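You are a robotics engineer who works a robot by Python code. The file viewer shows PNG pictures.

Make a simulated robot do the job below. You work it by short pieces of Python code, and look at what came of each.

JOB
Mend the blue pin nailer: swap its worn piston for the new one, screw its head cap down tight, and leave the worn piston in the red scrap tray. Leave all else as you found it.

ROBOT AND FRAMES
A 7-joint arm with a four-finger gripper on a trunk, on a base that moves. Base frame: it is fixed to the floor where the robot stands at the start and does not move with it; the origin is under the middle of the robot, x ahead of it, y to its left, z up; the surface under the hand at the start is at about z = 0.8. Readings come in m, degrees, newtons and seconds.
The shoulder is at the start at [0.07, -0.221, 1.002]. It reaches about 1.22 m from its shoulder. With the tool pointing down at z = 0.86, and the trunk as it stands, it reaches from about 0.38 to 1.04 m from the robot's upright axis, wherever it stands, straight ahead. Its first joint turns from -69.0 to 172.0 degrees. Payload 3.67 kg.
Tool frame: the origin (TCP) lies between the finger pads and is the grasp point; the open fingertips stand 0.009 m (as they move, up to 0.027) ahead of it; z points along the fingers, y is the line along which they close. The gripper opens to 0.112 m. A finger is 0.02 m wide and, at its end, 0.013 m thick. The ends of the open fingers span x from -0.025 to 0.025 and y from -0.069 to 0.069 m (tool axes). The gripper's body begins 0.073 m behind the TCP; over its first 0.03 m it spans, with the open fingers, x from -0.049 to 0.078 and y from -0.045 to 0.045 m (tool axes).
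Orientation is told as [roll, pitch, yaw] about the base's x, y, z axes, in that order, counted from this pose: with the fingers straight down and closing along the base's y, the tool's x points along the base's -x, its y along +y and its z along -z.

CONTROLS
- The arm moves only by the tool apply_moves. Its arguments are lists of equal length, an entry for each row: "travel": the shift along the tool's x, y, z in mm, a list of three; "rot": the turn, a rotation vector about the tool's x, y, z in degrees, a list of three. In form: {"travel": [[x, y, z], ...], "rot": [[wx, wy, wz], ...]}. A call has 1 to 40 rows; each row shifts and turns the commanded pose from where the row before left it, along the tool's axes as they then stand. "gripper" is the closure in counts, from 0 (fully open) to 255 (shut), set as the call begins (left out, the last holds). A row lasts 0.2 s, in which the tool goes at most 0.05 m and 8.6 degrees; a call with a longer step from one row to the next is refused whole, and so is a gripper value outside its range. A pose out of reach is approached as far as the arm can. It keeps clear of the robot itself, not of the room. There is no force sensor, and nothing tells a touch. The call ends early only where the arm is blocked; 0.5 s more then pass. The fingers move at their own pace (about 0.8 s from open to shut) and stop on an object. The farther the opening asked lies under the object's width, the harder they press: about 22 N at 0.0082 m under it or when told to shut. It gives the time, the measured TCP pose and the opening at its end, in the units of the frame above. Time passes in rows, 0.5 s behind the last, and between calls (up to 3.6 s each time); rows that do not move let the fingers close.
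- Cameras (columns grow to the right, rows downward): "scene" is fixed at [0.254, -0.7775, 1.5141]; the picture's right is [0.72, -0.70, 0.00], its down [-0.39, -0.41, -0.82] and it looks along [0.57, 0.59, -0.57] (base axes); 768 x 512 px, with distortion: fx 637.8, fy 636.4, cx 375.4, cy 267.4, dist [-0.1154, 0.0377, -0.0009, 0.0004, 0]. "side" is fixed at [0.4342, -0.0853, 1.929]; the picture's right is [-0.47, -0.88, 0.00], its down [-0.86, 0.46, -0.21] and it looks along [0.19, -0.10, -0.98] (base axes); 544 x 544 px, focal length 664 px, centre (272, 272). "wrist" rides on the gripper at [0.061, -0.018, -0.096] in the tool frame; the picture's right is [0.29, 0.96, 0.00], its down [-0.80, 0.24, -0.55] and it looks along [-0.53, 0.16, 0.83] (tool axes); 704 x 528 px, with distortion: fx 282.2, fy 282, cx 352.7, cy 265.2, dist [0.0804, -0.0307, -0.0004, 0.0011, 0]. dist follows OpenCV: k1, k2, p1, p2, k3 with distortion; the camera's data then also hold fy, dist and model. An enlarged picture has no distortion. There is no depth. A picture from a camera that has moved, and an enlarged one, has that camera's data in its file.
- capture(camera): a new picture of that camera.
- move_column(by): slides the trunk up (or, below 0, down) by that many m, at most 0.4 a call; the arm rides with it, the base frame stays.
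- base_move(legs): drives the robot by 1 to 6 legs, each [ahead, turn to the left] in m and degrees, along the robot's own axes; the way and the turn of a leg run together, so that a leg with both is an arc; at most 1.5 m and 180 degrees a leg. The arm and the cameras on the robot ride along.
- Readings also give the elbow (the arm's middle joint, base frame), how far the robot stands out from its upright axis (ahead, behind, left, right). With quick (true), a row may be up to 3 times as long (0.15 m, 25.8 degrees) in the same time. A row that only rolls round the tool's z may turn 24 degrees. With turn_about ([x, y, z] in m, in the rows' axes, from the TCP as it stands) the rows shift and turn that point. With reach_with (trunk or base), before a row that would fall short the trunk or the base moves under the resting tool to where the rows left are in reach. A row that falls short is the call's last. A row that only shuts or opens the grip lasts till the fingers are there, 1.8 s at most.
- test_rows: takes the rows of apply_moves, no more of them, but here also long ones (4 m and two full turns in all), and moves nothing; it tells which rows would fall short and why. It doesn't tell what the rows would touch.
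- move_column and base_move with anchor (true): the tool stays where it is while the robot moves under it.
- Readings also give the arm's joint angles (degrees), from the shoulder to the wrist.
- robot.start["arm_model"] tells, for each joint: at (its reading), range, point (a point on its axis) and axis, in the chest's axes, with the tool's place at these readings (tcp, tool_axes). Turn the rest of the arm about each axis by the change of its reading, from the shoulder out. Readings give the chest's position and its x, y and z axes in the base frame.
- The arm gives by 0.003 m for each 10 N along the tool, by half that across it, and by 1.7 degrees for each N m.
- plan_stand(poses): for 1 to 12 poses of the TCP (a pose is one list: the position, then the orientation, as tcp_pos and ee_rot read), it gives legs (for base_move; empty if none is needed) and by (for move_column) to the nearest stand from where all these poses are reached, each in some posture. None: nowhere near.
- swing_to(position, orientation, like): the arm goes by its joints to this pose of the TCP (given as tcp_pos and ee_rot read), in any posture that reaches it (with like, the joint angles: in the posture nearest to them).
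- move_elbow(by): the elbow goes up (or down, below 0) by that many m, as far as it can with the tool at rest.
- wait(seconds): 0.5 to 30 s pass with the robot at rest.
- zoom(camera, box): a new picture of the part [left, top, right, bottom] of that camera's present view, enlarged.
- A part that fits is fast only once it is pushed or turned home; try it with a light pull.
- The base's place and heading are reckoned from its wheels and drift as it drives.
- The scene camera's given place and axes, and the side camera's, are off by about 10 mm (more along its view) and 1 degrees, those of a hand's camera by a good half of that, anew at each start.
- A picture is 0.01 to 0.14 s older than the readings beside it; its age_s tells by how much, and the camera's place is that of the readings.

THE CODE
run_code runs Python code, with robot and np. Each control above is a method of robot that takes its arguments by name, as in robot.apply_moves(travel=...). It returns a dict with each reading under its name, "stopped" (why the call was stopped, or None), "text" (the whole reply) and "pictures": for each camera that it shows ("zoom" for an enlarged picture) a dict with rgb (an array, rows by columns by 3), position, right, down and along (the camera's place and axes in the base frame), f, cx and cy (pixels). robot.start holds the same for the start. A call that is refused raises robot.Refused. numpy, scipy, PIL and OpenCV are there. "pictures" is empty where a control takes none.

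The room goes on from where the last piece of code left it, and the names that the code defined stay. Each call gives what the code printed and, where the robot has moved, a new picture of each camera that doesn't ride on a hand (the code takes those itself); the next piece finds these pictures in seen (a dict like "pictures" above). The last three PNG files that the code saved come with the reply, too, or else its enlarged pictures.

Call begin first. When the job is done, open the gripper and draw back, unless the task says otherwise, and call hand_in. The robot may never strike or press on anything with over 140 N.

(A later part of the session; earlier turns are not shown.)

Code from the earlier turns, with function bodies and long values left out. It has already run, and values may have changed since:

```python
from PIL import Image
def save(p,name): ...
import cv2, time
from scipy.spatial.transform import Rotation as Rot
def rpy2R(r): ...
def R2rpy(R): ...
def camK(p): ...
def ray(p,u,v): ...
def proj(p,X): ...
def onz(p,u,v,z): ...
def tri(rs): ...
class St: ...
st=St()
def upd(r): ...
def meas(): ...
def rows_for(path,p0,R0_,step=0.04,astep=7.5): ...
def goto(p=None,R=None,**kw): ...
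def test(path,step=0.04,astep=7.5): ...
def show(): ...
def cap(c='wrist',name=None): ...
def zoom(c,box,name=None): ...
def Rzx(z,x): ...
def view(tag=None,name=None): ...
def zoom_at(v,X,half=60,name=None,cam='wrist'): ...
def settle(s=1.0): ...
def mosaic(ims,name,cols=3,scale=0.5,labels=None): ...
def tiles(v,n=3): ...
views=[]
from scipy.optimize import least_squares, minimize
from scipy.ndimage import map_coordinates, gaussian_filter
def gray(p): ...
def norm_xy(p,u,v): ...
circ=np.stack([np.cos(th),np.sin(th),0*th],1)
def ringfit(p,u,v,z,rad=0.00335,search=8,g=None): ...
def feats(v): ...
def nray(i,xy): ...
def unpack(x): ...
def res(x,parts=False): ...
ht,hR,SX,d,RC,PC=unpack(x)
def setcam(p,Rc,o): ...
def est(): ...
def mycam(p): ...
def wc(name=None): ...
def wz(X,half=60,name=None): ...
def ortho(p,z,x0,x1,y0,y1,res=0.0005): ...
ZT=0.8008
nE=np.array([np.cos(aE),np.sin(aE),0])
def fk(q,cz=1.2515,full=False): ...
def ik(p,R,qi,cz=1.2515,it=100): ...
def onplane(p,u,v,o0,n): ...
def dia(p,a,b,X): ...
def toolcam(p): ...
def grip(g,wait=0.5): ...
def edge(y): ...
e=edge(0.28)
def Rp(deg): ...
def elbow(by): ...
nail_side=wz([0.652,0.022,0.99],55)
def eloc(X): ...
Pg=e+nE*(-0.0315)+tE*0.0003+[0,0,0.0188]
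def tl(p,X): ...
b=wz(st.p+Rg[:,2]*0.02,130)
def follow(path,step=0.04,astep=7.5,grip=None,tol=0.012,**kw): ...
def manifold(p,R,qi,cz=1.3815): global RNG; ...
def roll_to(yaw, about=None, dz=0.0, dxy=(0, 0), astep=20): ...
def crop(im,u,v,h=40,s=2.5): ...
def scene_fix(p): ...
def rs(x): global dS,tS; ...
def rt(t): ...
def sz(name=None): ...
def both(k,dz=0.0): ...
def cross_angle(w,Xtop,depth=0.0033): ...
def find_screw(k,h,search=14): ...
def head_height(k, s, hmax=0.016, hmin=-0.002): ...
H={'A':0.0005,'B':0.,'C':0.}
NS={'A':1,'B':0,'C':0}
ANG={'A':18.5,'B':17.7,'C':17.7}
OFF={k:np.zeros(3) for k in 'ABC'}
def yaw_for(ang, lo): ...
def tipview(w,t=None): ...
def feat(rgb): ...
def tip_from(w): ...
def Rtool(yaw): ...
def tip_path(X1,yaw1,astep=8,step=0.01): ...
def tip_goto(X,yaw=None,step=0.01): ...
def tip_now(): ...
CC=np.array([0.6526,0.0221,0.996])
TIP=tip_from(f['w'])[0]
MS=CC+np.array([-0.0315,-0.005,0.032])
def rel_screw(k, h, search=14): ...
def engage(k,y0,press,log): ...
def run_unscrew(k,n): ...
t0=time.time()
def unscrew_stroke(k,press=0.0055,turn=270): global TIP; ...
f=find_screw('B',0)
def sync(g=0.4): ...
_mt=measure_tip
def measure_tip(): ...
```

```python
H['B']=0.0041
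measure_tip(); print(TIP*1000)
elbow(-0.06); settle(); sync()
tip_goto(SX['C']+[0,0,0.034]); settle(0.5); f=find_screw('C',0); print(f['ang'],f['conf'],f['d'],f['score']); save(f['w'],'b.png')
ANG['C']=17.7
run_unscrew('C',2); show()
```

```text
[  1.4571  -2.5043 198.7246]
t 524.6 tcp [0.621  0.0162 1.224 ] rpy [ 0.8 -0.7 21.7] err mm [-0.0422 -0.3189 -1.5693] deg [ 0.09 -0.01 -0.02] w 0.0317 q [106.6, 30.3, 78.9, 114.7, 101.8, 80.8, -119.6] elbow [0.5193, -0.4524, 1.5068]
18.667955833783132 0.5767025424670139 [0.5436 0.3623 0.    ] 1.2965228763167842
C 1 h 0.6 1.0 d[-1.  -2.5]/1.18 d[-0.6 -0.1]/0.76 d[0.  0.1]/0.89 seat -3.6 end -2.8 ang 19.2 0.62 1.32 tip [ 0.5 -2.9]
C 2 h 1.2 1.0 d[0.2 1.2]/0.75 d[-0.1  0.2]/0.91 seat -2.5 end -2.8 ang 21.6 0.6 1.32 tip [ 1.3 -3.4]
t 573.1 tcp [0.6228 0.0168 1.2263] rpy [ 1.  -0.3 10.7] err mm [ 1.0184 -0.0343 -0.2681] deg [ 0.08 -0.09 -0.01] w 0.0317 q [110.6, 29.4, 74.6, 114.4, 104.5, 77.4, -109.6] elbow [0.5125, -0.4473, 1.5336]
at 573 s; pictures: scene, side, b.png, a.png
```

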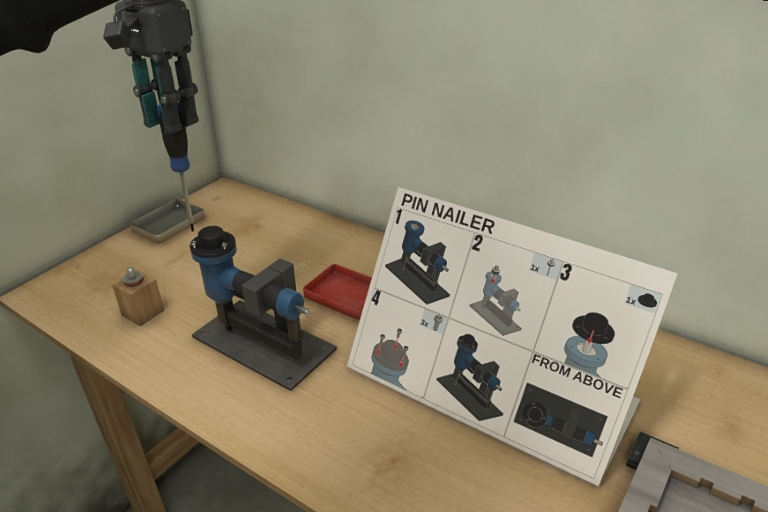

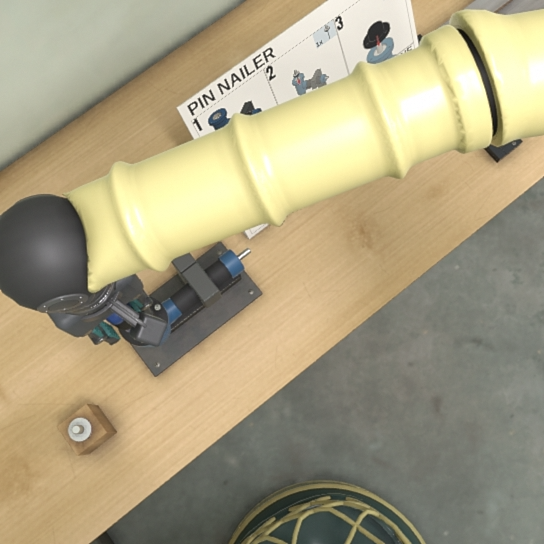

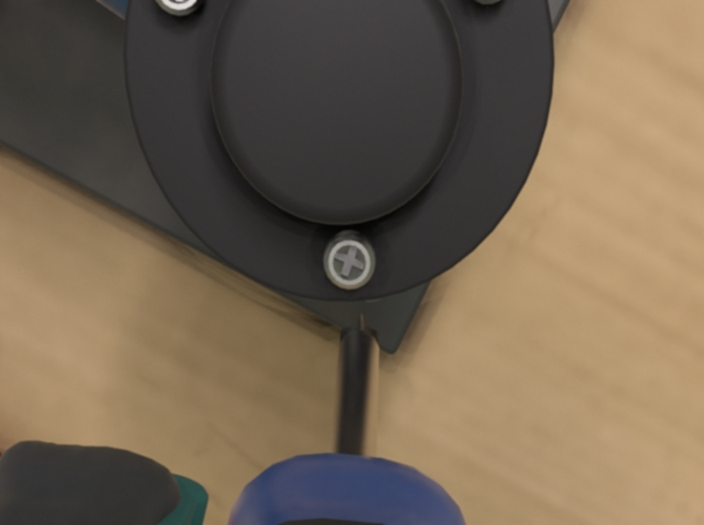

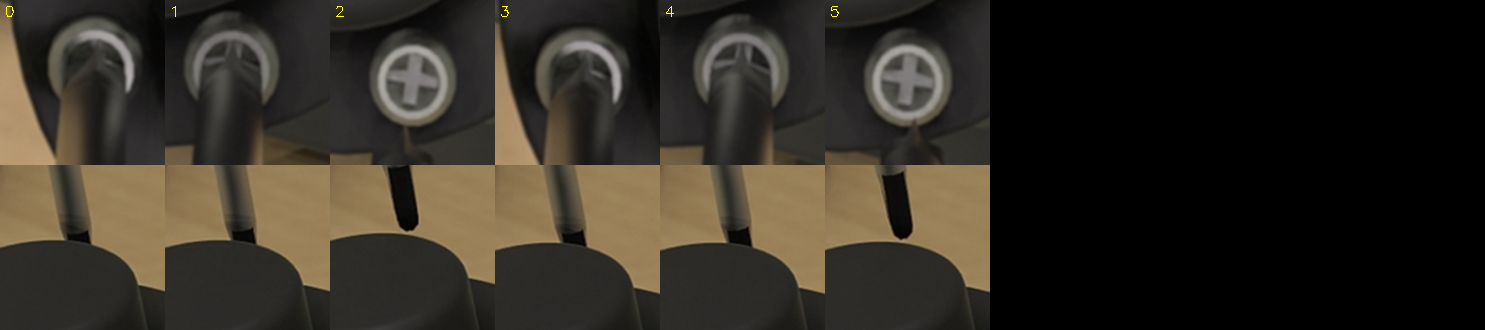

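```python
hb=b
now=wz(st.p+st.R[:,2]*0.02,130)
mosaic([hb,now],'b.png',cols=2,scale=1)
s=zoom('scene',[120,70,248,185],'c.png')
```

```text
at 573 s; pictures: b.png, c.png
```

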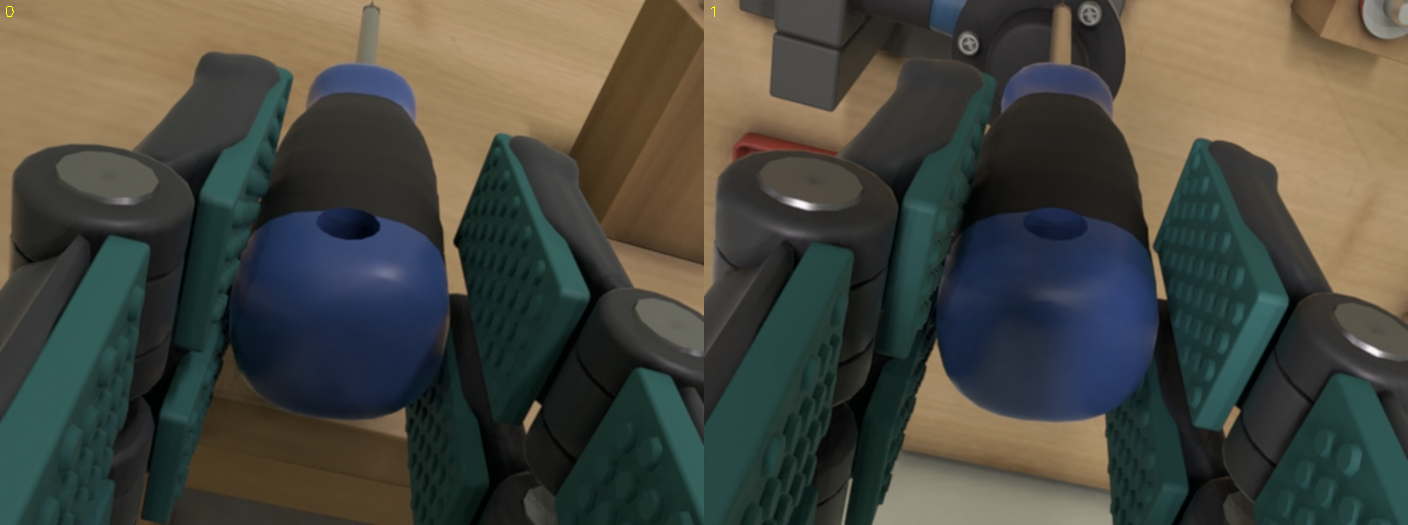

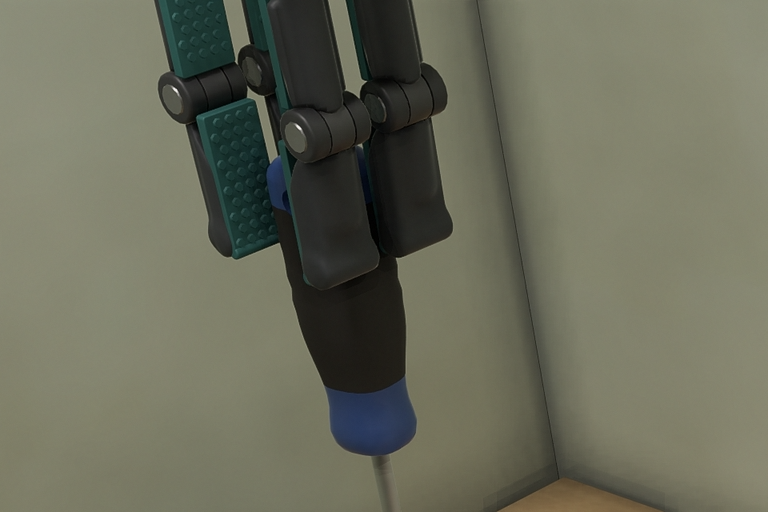

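```python
def bit_height(k,s,hmin=-0.003,hmax=0.012):
    # height of the bit's steel/black border on the screw's axis, from the scene zoom
    g=gaussian_filter(gray(s),0.6); hs=np.arange(0.004,0.024,0.0001); best=[]
    uv=proj(s,SX[k]+np.outer(hs,[0,0,1]))
    prof=np.mean([map_coordinates(g,[uv[:,1],uv[:,0]+du],order=1) for du in (-2,0,2)],0)
    d=np.gradient(gaussian_filter(np.log(prof+8),2)); return hs[d.argmax()]
def unscrew_stroke(k,press=0.0055,turn=270):
    global TIP
    log=[]; y0=yaw_for(ANG[k],-266); X=engage(k,y0,press,log)
    im1,w_,s_=both(k,H[k]); b1=bit_height(k,s_)
    X1=tip_now()+[0,0,0.0008*turn/360]; T0=TIP.copy()
    if H[k]<0.0028: TIP=TIP-np.clip(TIP*0.4,-0.001,0.001)*[1,1,0]
    tip_goto(X1,y0+turn); TIP=T0; tip_goto(X1)
    settle(0.5); z1=st.r['tcp_pos'][2]+(st.R@TIP)[2]-X[2]; log.append(f'end {z1*1000:.1f}')
    im2,w_,s_=both(k,H[k]); b2=bit_height(k,s_); log.append(f'bit {b1*1000:.1f}>{b2*1000:.1f}')
    tip_goto(X+[0,0,0.011],step=0.003); settle(0.5); s=sz()
    us=proj(s,X+[0,0,0.008])[0]; c3=crop(s['rgb'],us[0],us[1],h=60,s=2.5)
    hh=head_height(k,s) if k!='C' else (1,min(0.0042,H[k]+0.0008*turn/360),0)
    NS[k]+=1
    return X,[im1,im2],c3,hh,log
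BIT=10
run_unscrew('C',6); show()
```

```text
C 3 h 1.8 1.0 d[ 0.9 -1.7]/0.97 d[-0.7  0. ]/0.74 d[-0.4  0.5]/0.90 seat -2.7 end -2.8 bit 12.5>13.0 ang 21.6 0.59 1.29 tip [-0.4 -3.4]
C 4 h 2.4 1.0 d[ 0.6 -0. ]/0.86 seat -3.2 end -3.2 bit 13.0>13.6 ang 21.3 0.6 1.26 tip [-0.3 -3.2]
C 5 h 3.0 1.0 d[-0.   0.9]/0.82 d[0.4 0. ]/0.85 seat -4.1 end -2.5 bit 13.7>14.2 ang 21.8 0.6 1.29 tip [-2.  -3.3]
C 6 h 3.6 1.0 d[-0.3  1.6]/0.72 d[ 1.1 -0.7]/0.84 d[0.2 0.7]/0.84 seat -2.1 end -2.6 bit 14.3>14.9 ang 21.8 0.63 1.3 tip [-2.6 -3.4]
C 7 h 4.2 1.0 d[ 1.5 -1. ]/1.02 d[-0.2  1.2]/0.85 d[-0.5  0.2]/0.83 seat -3.7 end -3.3 bit 14.9>15.4 ang 25.8 0.62 1.29 tip [-3.1 -3.8]
unexpected C 8 (1, 0.0042, 0) ['d[-0.3 -1.1]/0.83', 'd[0.2 0.2]/0.83', 'seat -3.6', 'end -3.5', 'bit 15.3>15.3']
t 705.0 tcp [0.6738 0.0415 1.2094] rpy [ 1.2  1.  15.6] err mm [-0.555   1.875  -0.5762] deg [-0.    0.03 -0.18] w 0.0317 q [110.6, 24.6, 71.0, 105.6, 107.3, 75.2, -120.2] elbow [0.5314, -0.4055, 1.5392]
at 705 s; pictures: scene, side, a.png
```

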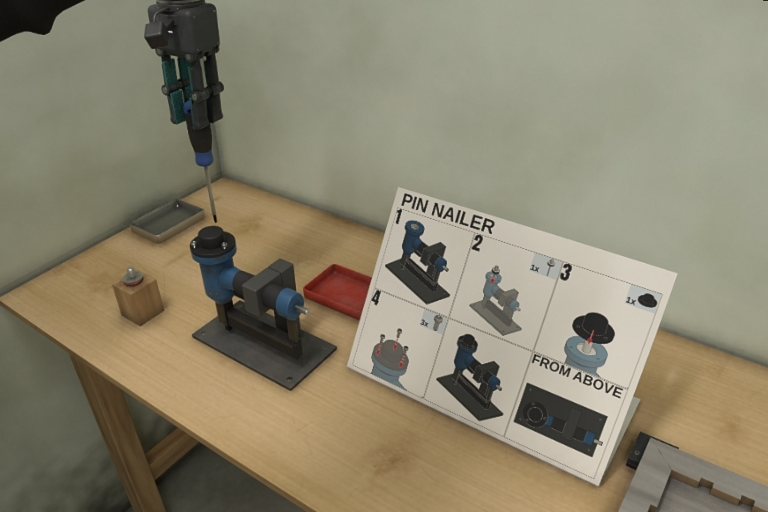

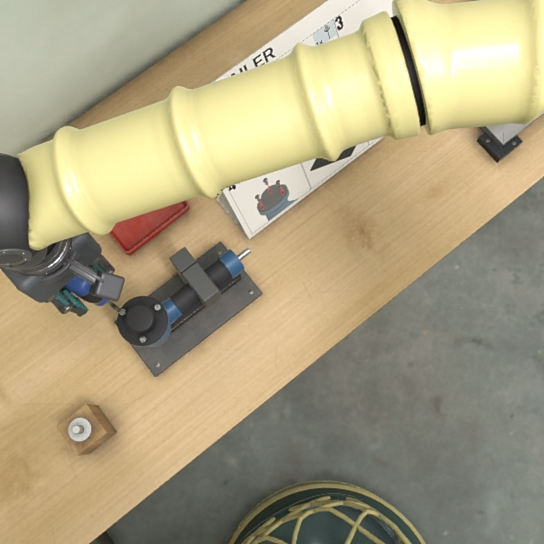

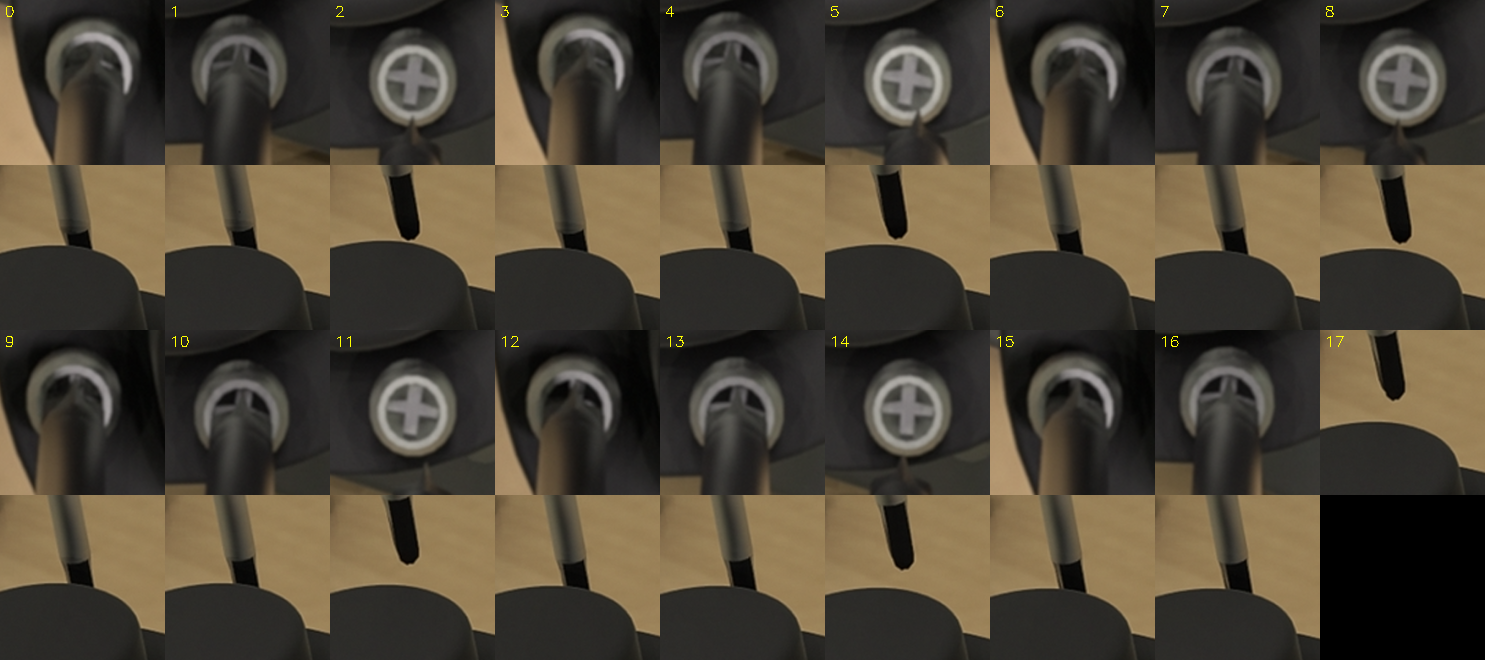

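```python
measure_tip(); print(TIP*1000)
tip_goto(MS+[0,0,0.035]); roll_to(-90,about=TIP)
def to_edge_level():
    goto([0.60,0.12,1.26],[0,0,-90])
    goto(e+nE*0.10+[0,0,0.40],Rp(0))
    follow([(e+nE*0.08+[0,0,0.28],Rp(25)),(e+nE*0.08+[0,0,0.17],Rp(55))]); show()
    while st.r['elbow'][2]>0.95:
        z0=st.r['elbow'][2]; elbow(-min(0.2,z0-0.90))
        if z0-st.r['elbow'][2]<0.01: break
    goto(e-nE*0.01+[0,0,0.13],Rp(72)); show()
    goto(Pg-nE*0.004+[0,0,0.045],Rp(85.3)); settle(); show()
to_edge_level()
a=wz(st.p+st.R[:,2]*0.03+[0,0,-0.01],170,'a.png')
```

```text
[ -3.8149  -4.0167 198.7246]
t 720.0 tcp [0.4873 0.2931 0.971 ] rpy [  -0.2   55.1 -169.1] err mm [ 0.377  -1.8905  0.2   ] deg [ 0.13 -0.08  0.26] w 0.0317 q [83.3, -10.6, 59.9, 114.7, 24.7, 99.0, 126.1] elbow [0.57, -0.0919, 1.2942]
t 721.9 tcp [0.4877 0.2932 0.9712] rpy [  -0.1   55.  -169.1] err mm [ 0.777  -1.7905  0.4   ] deg [0.06 0.01 0.18] w 0.0317 q [59.7, -1.1, 76.2, 114.7, 3.2, 105.7, 99.0] elbow [0.5121, -0.1767, 1.1023]
t 724.4 tcp [0.4877 0.293  0.9714] rpy [  -0.1   55.  -169.1] err mm [ 0.777  -1.9905  0.6   ] deg [0.06 0.01 0.18] w 0.0317 q [24.2, -0.7, 102.5, 114.7, -27.3, 97.4, 60.7] elbow [0.2894, -0.1815, 0.9012]
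t 725.6 tcp [0.3982 0.2774 0.9304] rpy [  -1.1   72.  -170.1] err mm [-0.3171 -0.7262 -0.4   ] deg [0.33 0.06 0.15] w 0.0317 q [20.5, 4.8, 87.7, 113.9, -51.0, 93.3, 73.4] elbow [0.2499, -0.2291, 0.8927]
t 727.7 tcp [0.3726 0.2715 0.8659] rpy [  -2.4   85.2 -171.2] err mm [-0.8126 -2.1426  1.3   ] deg [0.18 0.13 0.39] w 0.0317 q [20.0, 6.5, 80.1, 103.9, -66.7, 90.7, 86.5] elbow [0.2433, -0.2432, 0.8852]
at 728 s; pictures: scene, side, a.png
```

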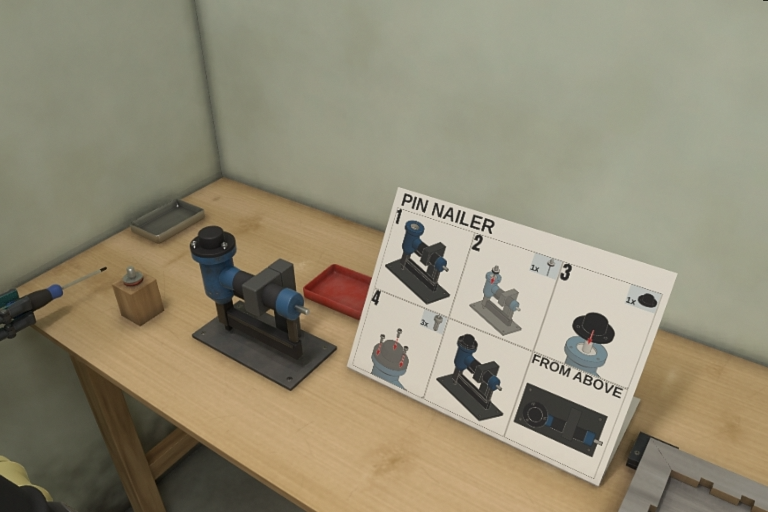

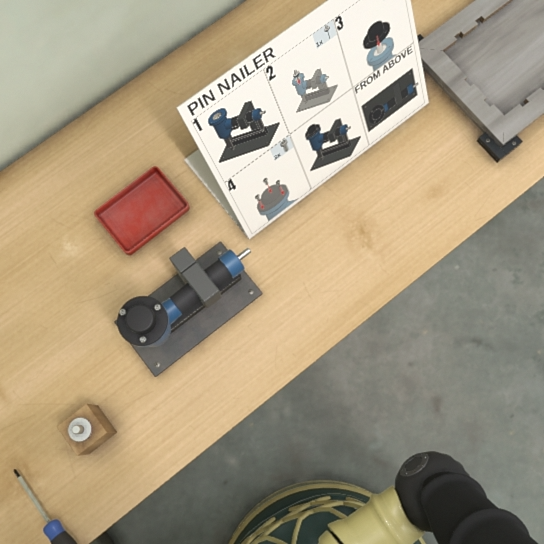

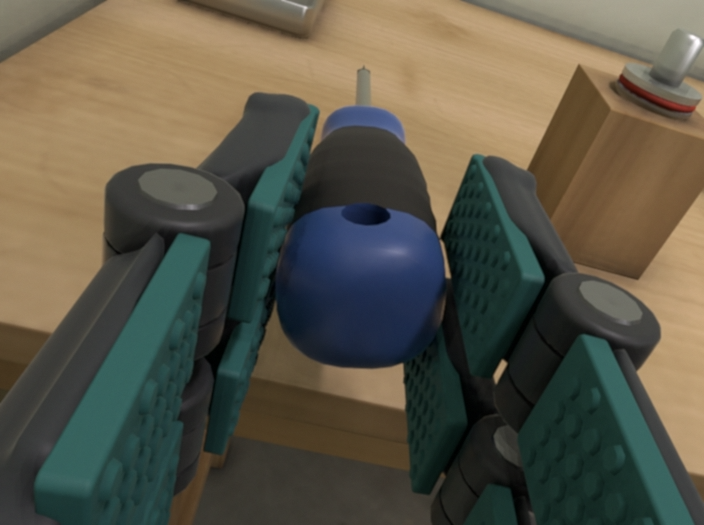

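```python
print([eloc(onz(a,u,v,ZT)).round(1) for u,v in [(0,322),(255,377),(402,410),(700,475)]])
sync(0.6)
goto(Pg+[0,0,0.015],Rp(86.6),step=0.01); settle(0.5); show()
a=wz(st.p+st.R[:,2]*0.02,130)
goto(Pg+[0,0,0.0002],step=0.004); settle(); show()
b=wz(st.p+st.R[:,2]*0.02,130)
mosaic([a,b],'a.png',cols=2,scale=1)
```

```text
[array([-2.1, 86. ,  0. ]), array([-1.8, 16. ,  0. ]), array([ -2.1, -28.9,   0. ]), array([  -2. , -132.1,    0. ])]
t 729.4 tcp [0.3781 0.2759 0.8335] rpy [   0.7   86.5 -168.7] err mm [ 0.7583  1.5078 -1.1   ] deg [-0.06  0.09 -0.2 ] w 0.0317 q [19.9, 5.8, 79.3, 99.0, -68.0, 90.4, 90.5] elbow [0.2411, -0.2392, 0.8859]
t 731.4 tcp [0.378  0.2741 0.8179] rpy [  -0.8   87.  -170. ] err mm [ 0.6583 -0.2922 -1.9   ] deg [ 0.12 -0.39 -0.  ] w 0.0317 q [19.5, 5.8, 79.2, 97.0, -68.9, 89.7, 92.3] elbow [0.2368, -0.2381, 0.8839]
at 731 s; pictures: scene, side, a.png
```

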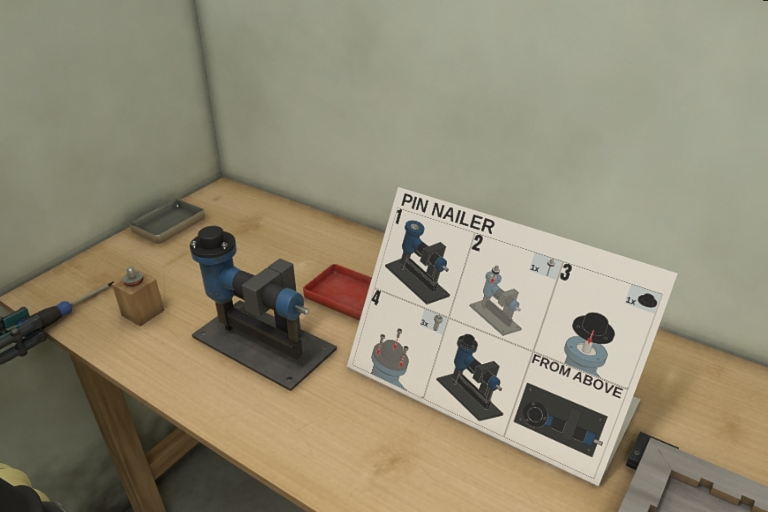

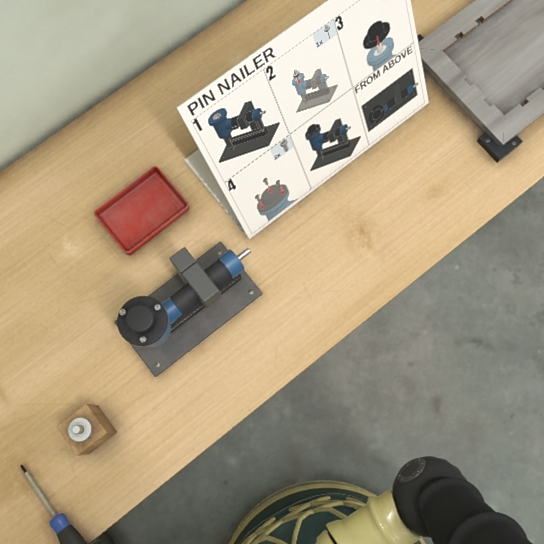

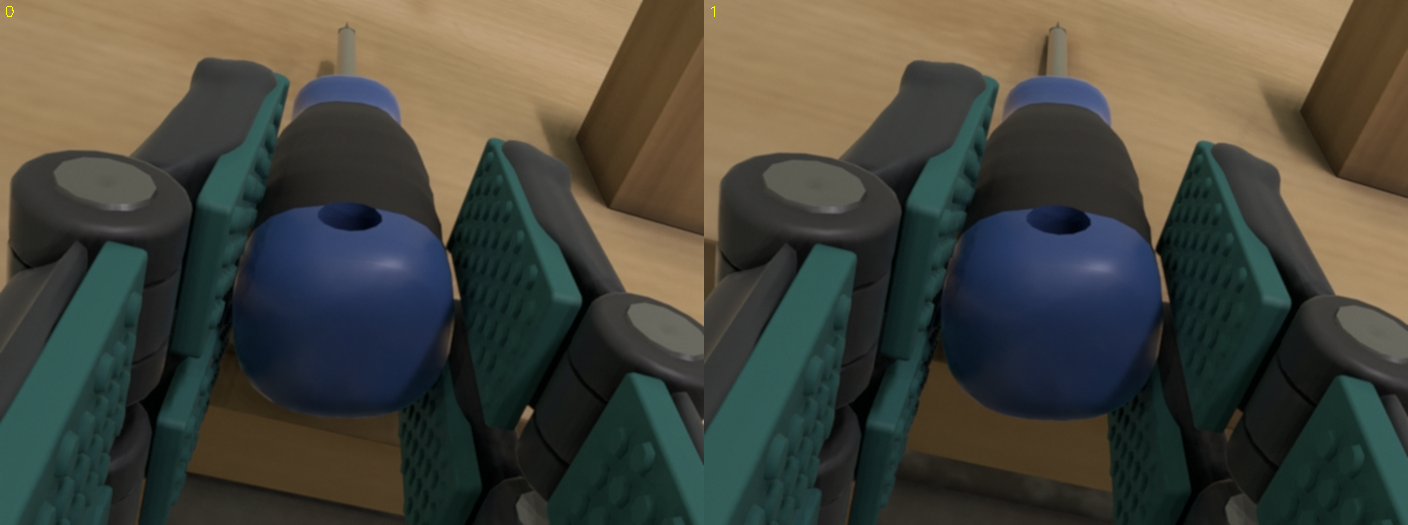

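```python
print(grip(174,1.0)); a=wz(st.p+st.R[:,2]*0.02,130)
print(grip(140,1.0)); b=wz(st.p+st.R[:,2]*0.02,130)
goto(st.p-st.R[:,2]*0.055,step=0.012); settle(0.5); park1=wz(e+[0,0,0.015],120)
mosaic([a,b,park1],'a.png',cols=3,scale=0.7)
def from_edge_level():
    goto(e+nE*0.08+[0,0,0.17],Rp(55)); show()
    while st.r['elbow'][2]<1.25:
        z0=st.r['elbow'][2]; elbow(0.2)
        if st.r['elbow'][2]-z0<0.01: break
    follow([(e+nE*0.08+[0,0,0.28],Rp(25)),(e+nE*0.10+[0,0,0.40],Rp(0))]); show()
goto(st.p+[0,0,0.09]); goto(e-nE*0.01+[0,0,0.13],Rp(72))
from_edge_level()
goto([0.62,0.06,1.15],[0,0,-90]); st.yaw=-90; settle(); show()
s=sz('b.png')
```

```text
0.0361
0.0497
t 739.8 tcp [0.4878 0.2987 0.968 ] rpy [   0.3   55.2 -169.1] err mm [ 0.877   3.7095 -2.8   ] deg [-0.13 -0.23 -0.15] w 0.0497 q [23.2, -1.0, 102.7, 113.3, -28.4, 96.2, 60.8] elbow [0.284, -0.1776, 0.9039]
t 742.0 tcp [0.4876 0.2987 0.9683] rpy [   0.2   55.6 -169.1] err mm [ 0.677   3.7095 -2.5   ] deg [ 0.   -0.61 -0.06] w 0.0497 q [58.6, -1.3, 76.0, 113.4, 1.7, 105.2, 98.6] elbow [0.5076, -0.172, 1.1013]
t 743.7 tcp [0.4876 0.2988 0.9683] rpy [   0.1   55.4 -169.1] err mm [ 0.677   3.8095 -2.5   ] deg [ 0.02 -0.4   0.02] w 0.0497 q [81.8, -10.9, 59.6, 113.3, 23.4, 99.1, 125.5] elbow [0.5679, -0.0916, 1.2902]
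t 745.8 tcp [0.505  0.302  1.2005] rpy [  -0.1   -0.1 -169.1] err mm [-1.5687  3.2619 -0.3   ] deg [0.08 0.12 0.1 ] w 0.0497 q [87.2, -1.9, 97.2, 102.7, 89.0, 97.6, 93.5] elbow [0.5872, -0.1674, 1.3572]
t 749.4 tcp [0.619  0.0604 1.148 ] rpy [  0.1   0.1 -90.2] err mm [-1.   0.4 -2. ] deg [ 0.1 -0.1 -0.2] w 0.0497 q [84.7, 25.9, 94.8, 112.7, 86.5, 94.0, -3.2] elbow [0.5541, -0.4159, 1.3383]
at 749 s; pictures: scene, side, a.png, b.png
```

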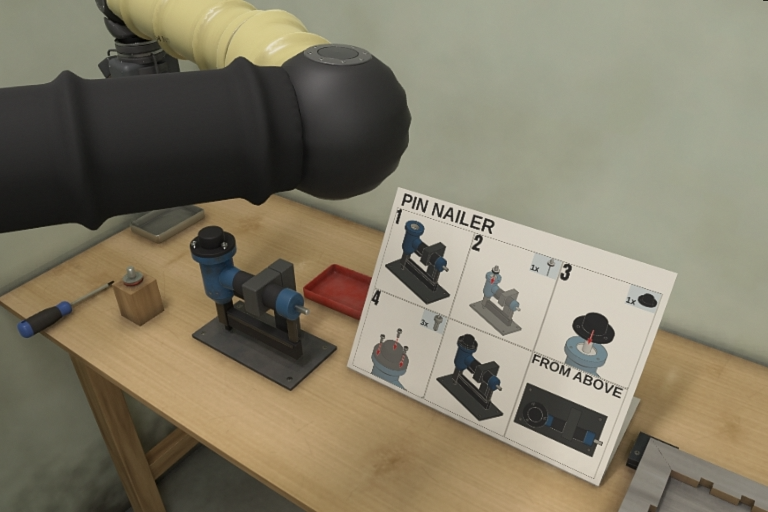

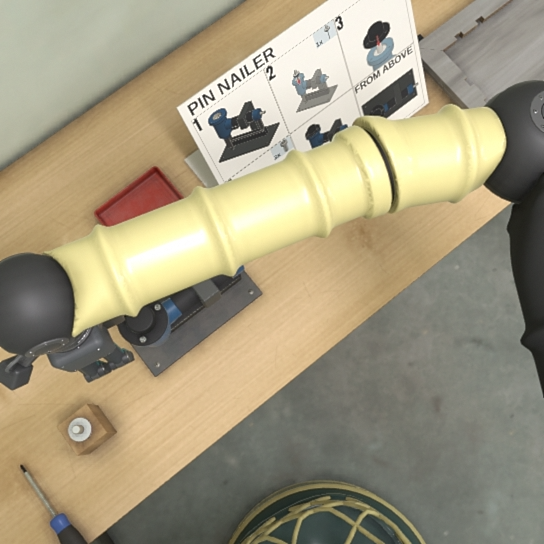

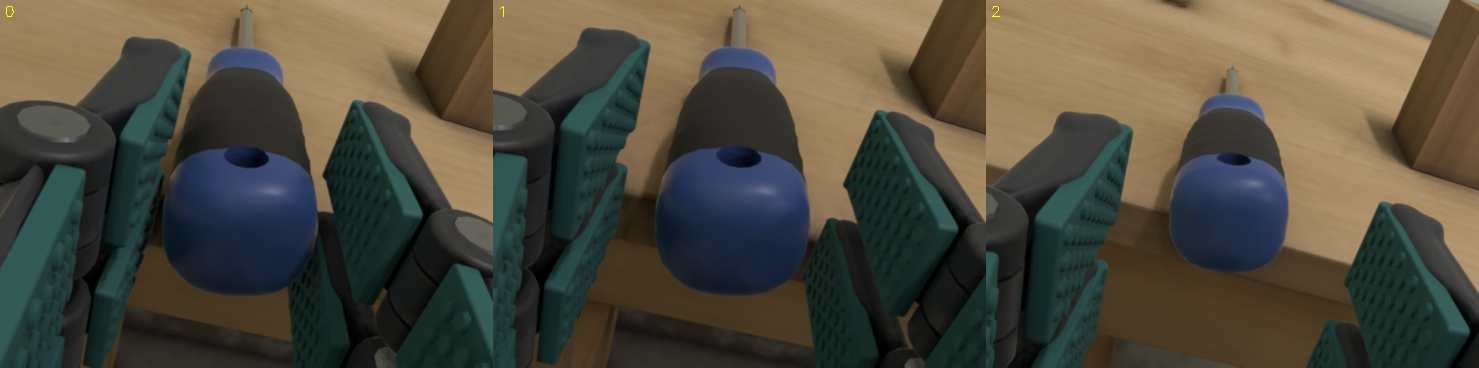

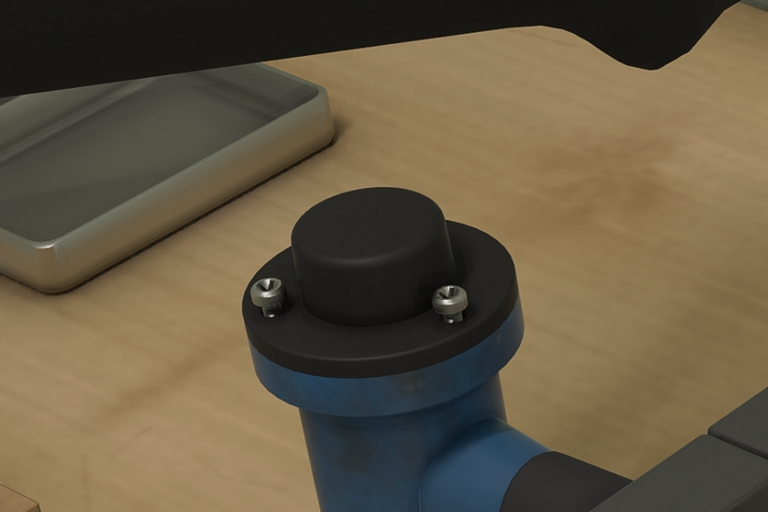

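```python
def draw_circ(p,im,items,s=1,off=(0,0)):
    for c,r,col in items:
        for q in proj(p,np.array(c)+circ*r): cv2.circle(im,tuple(np.round((q-off)*s).astype(int).tolist()),1,col,-1)
    return im
def circfit(pics,c0,r0,arcs=None,free=(1,1,1,1)):
    pass
c=CC*[1,1,0]
items=[(c+[0,0,0.9918],0.036,(255,0,0)),(c+[0,0,0.9858],0.036,(255,255,0)),(c+[0,0,0.9918],0.020,(0,255,0)),(c+[0,0,1.010],0.020,(0,255,255))]
im=cv2.resize(s['rgb'][170:430,220:550],None,fx=3,fy=3,interpolation=cv2.INTER_CUBIC)
Image.fromarray(draw_circ(s,im,items,3,(220-1/3,170-1/3))).save('a.png')
Image.fromarray(draw_circ(nail_side,nail_side['rgb'].copy(),items)).save('b.png')
Image.fromarray(draw_circ(views[11]['zooms'][0],views[11]['zooms'][0]['rgb'].copy(),items)).save('c.png')
```

```text
at 749 s; pictures: a.png, b.png, c.png
```

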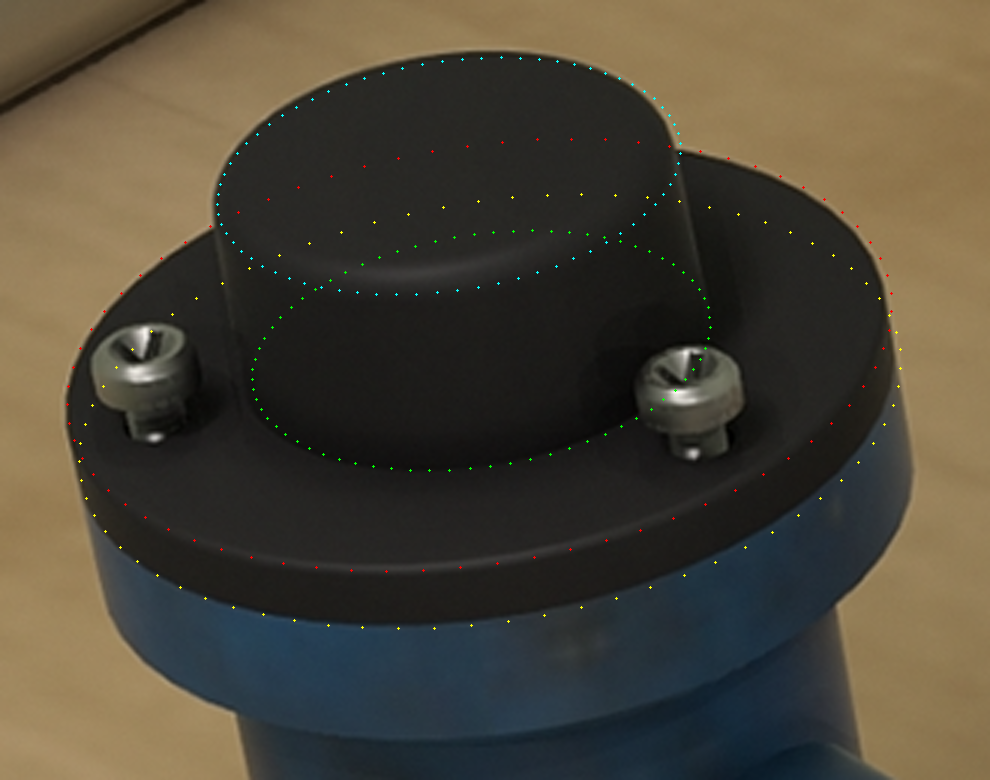

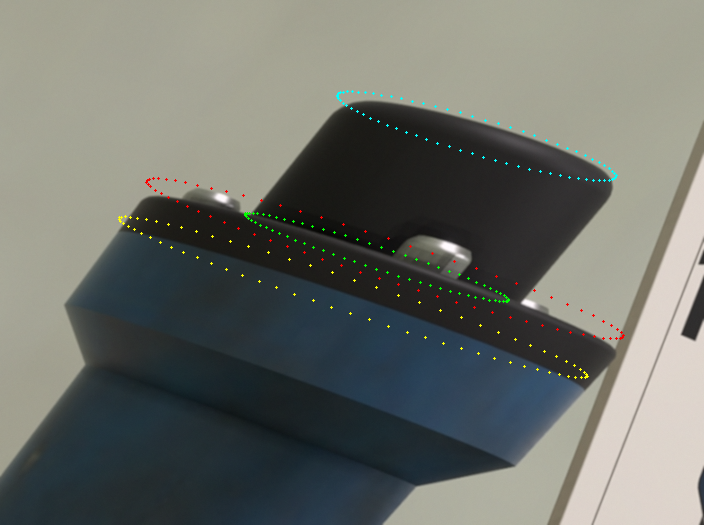

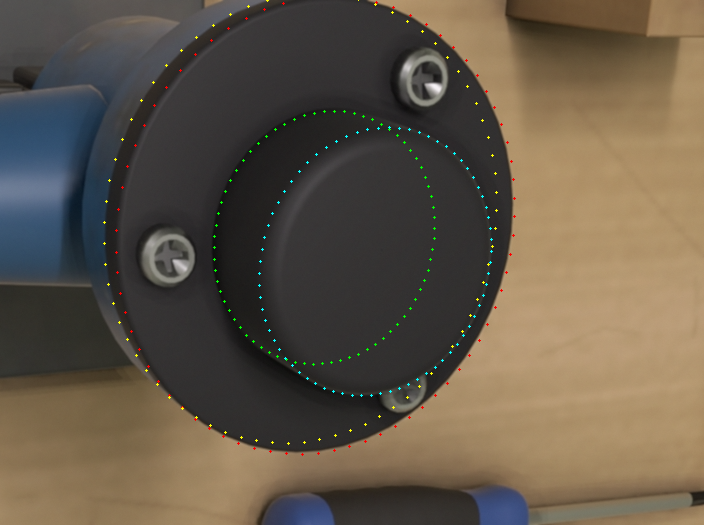

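```python
def edgefit(p,c,r,arc=None,span=0.003,fitr=False,pol=0,show_im=None,iters=2):
    # fit a level circle to the strongest edge near it; arc = (direction, half width) in degrees, base axes
    c=np.array(c,float); img=gaussian_filter(np.log(p['rgb'].astype(float)+10),(0.8,0.8,0))
    a=np.radians(np.arange(0,360,3.) if arc is None else np.arange(arc[0]-arc[1],arc[0]+arc[1],2.))
    U=np.stack([np.cos(a),np.sin(a),0*a],1); Hh,Ww=img.shape[:2]
    for it in range(iters):
        ds=np.linspace(-span,span,81); P=(c+U[:,None,:]*(r+ds)[None,:,None]).reshape(-1,3); uv=proj(p,P)
        ok=((uv[:,0]>1)&(uv[:,0]<Ww-2)&(uv[:,1]>1)&(uv[:,1]<Hh-2)).reshape(len(a),-1).all(1)
        prof=np.stack([map_coordinates(img[...,k],[uv[:,1],uv[:,0]],order=1,mode='nearest').reshape(len(a),-1) for k in range(3)],2)
        gr=np.gradient(prof,axis=1); g=np.linalg.norm(gr,axis=2) if pol==0 else pol*gr.sum(2)
        j=g.argmax(1); pts=(c+U*(r+ds[j])[:,None])[ok]
        fn=lambda x:(np.linalg.norm(pts[:,:2]-x[:2]*1e-3,axis=1)-(x[2]*1e-3 if fitr else r))*1000
        so=least_squares(fn,np.r_[c[:2],r]*1000,loss='cauchy',f_scale=0.12); c[:2]=so.x[:2]*1e-3
        if fitr: r=so.x[2]*1e-3
        span=max(0.0008,span/2.5)
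    inl=abs(so.fun)<0.25
    if show_im is not None:
        for q,i_ in zip(proj(p,pts),inl): cv2.circle(show_im,tuple(q.round().astype(int).tolist()),1,(0,255,0) if i_ else (255,0,0),-1)
    return c,r,inl.sum()/len(a)
def camdir(p,X): d=camK(p)[3]-X; return np.degrees(np.arctan2(d[1],d[0]))
for i in (2,4,8,9,12):
    p=views[i]['zooms'][0]; print(i,edgefit(p,[CC[0],CC[1],0.9912],0.0358,(camdir(p,CC)+180,80),fitr=True,pol=1))
YC=-109
grip(110); goto([CC[0],CC[1],1.10],[0,0,YC]); st.yaw=YC; elbow(0.12); settle(); sync(0.6); 
goto([CC[0],CC[1],1.05]); settle(); show()
w=wz(CC,120); im=w['rgb'].copy()
print(edgefit(w,[CC[0],CC[1],0.9912],0.0358,None,pol=1,show_im=im)); Image.fromarray(im).save('a.png')
```

```text
2 (array([0.6525, 0.0221, 0.9912]), np.float64(0.035781943632976064), np.float64(1.0))
4 (array([0.6526, 0.0221, 0.9912]), np.float64(0.03577282385234018), np.float64(0.6625))
8 (array([0.6526, 0.0222, 0.9912]), np.float64(0.035672047878907986), np.float64(1.0))
9 (array([0.6525, 0.0221, 0.9912]), np.float64(0.035792635928099475), np.float64(1.0))
12 (array([0.6531, 0.0227, 0.9912]), np.float64(0.036688889404421346), np.float64(0.5))
t 753.1 tcp [0.6518 0.0223 1.0982] rpy [   0.    -0.1 -109. ] err mm [-0.8  0.2 -1.8] deg [-0.09  0.03  0.  ] w 0.0639 q [96.8, 27.8, 75.0, 110.1, 91.5, 77.0, 10.3] elbow [0.5447, -0.4327, 1.4302]
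t 756.0 tcp [0.653  0.0218 1.0503] rpy [   0.    -0.2 -109. ] err mm [ 0.4 -0.3  0.3] deg [-0.16  0.05  0.  ] w 0.0639 q [94.0, 27.1, 72.4, 108.9, 88.2, 74.1, 10.6] elbow [0.5496, -0.4261, 1.404]
(array([0.6522, 0.0208, 0.9912]), 0.0358, np.float64(0.49166666666666664))
at 756 s; pictures: scene, side, a.png
```

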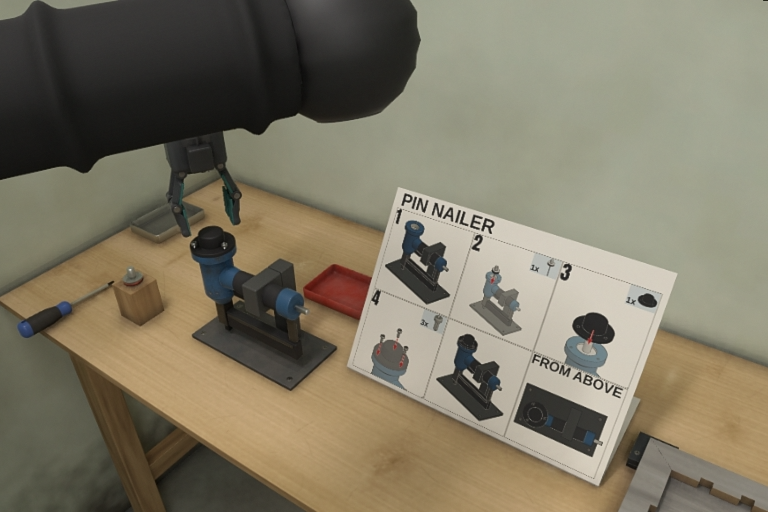

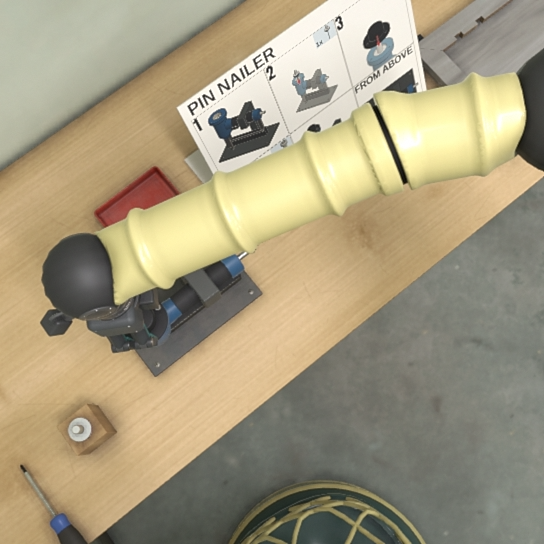

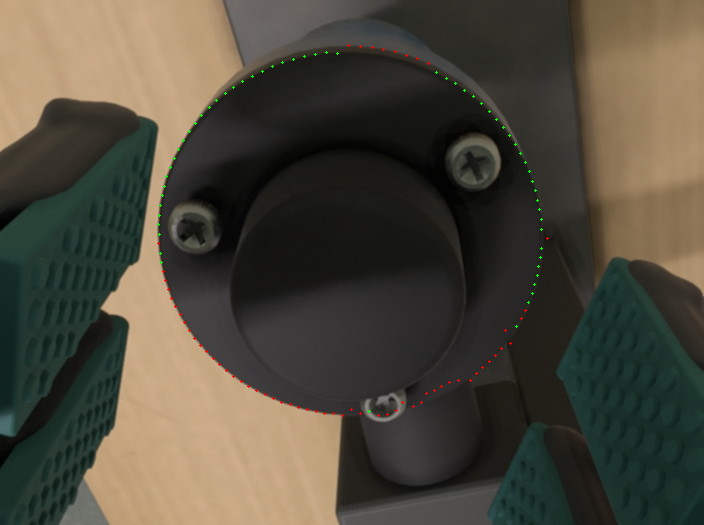

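```python
ZCAP=1.0283
goto([0.6523,0.0215,ZCAP],step=0.006); settle(); show()
s1=sz(); print(grip(152)); s2=sz(); print(grip(255,0.8)); show(); s3=sz()
cap_g1=wz(CC,130,'b.png'); cap_pose1=(st.p.copy(),st.R.copy(),meas())
mosaic([x['rgb'][100:430,150:600] for x in (s1,s2,s3)],'a.png',cols=3,scale=1)
```

```text
t 758.1 tcp [0.6532 0.0213 1.0276] rpy [   0.    -0.2 -109. ] err mm [ 0.9 -0.2 -0.7] deg [-0.16  0.05  0.  ] w 0.0639 q [92.8, 26.7, 71.3, 108.3, 86.8, 72.8, 10.6] elbow [0.5505, -0.4251, 1.397]
0.0446
0.0391
t 761.2 tcp [0.6531 0.0212 1.0292] rpy [  -0.2    0.  -109. ] err mm [ 0.8 -0.3  0.9] deg [ 0.1   0.18 -0.  ] w 0.0391 q [92.8, 26.9, 71.3, 108.3, 87.0, 72.7, 10.5] elbow [0.5497, -0.4264, 1.3958]
at 761 s; pictures: scene, side, b.png, a.png
```

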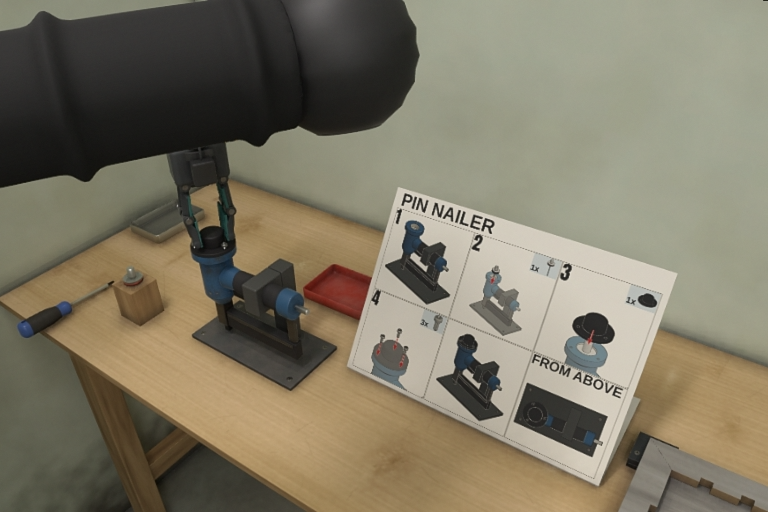

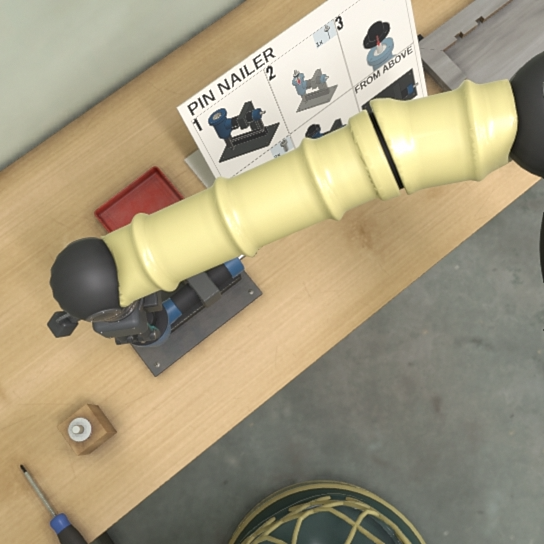

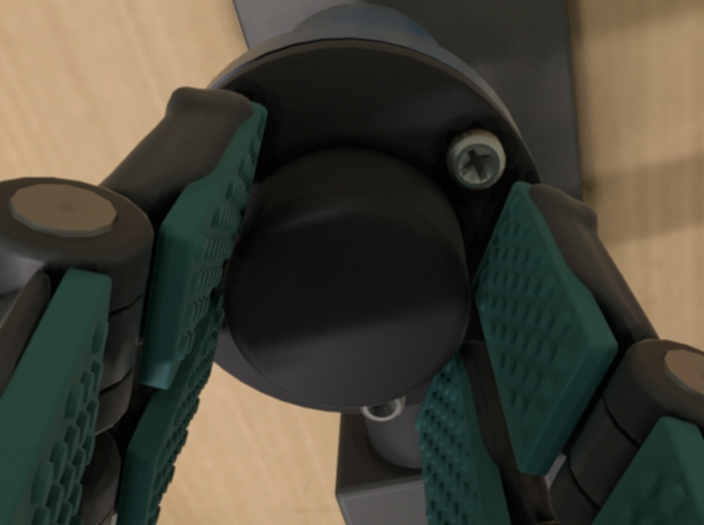

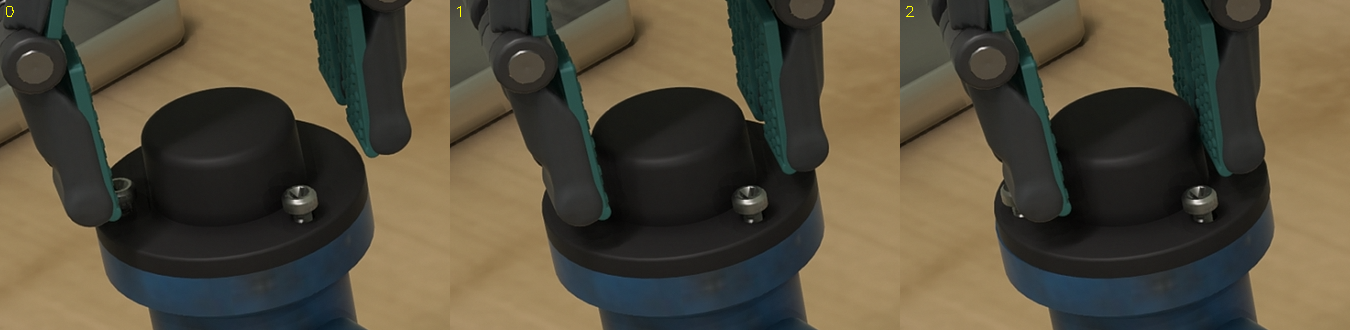

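```python
P0=st.p.copy(); ims=[]
for dz in [0.003,0.007,0.012]:
    goto(P0+[0,0,dz],step=0.002); settle(0.6); show(); ims.append(sz())
cap_g2=wz(CC+[0,0,0.012],130,'b.png')
mosaic([x['rgb'][100:430,150:600] for x in ims],'a.png',cols=3,scale=1)
```

```text
t 762.7 tcp [0.6533 0.0215 1.029 ] rpy [  -0.2   -0.1 -109. ] err mm [ 1.   0.  -2.3] deg [ 0.    0.21 -0.  ] w 0.0391 q [93.0, 26.9, 71.4, 108.4, 87.1, 72.8, 10.5] elbow [0.5521, -0.4278, 1.3953]
t 764.1 tcp [0.6549 0.0223 1.0356] rpy [  -0.2   -0.1 -109. ] err mm [2.6 0.8 0.3] deg [ 0.    0.21 -0.  ] w 0.0391 q [93.3, 26.8, 71.6, 108.4, 87.5, 73.1, 10.4] elbow [0.5516, -0.4255, 1.4001]
t 765.7 tcp [0.6545 0.022  1.04  ] rpy [  -0.2   -0.1 -109. ] err mm [ 2.2  0.5 -0.3] deg [ 0.    0.21 -0.  ] w 0.0391 q [93.7, 26.9, 71.7, 108.5, 87.9, 73.3, 10.4] elbow [0.549, -0.4258, 1.4012]
at 766 s; pictures: scene, side, b.png, a.png
```

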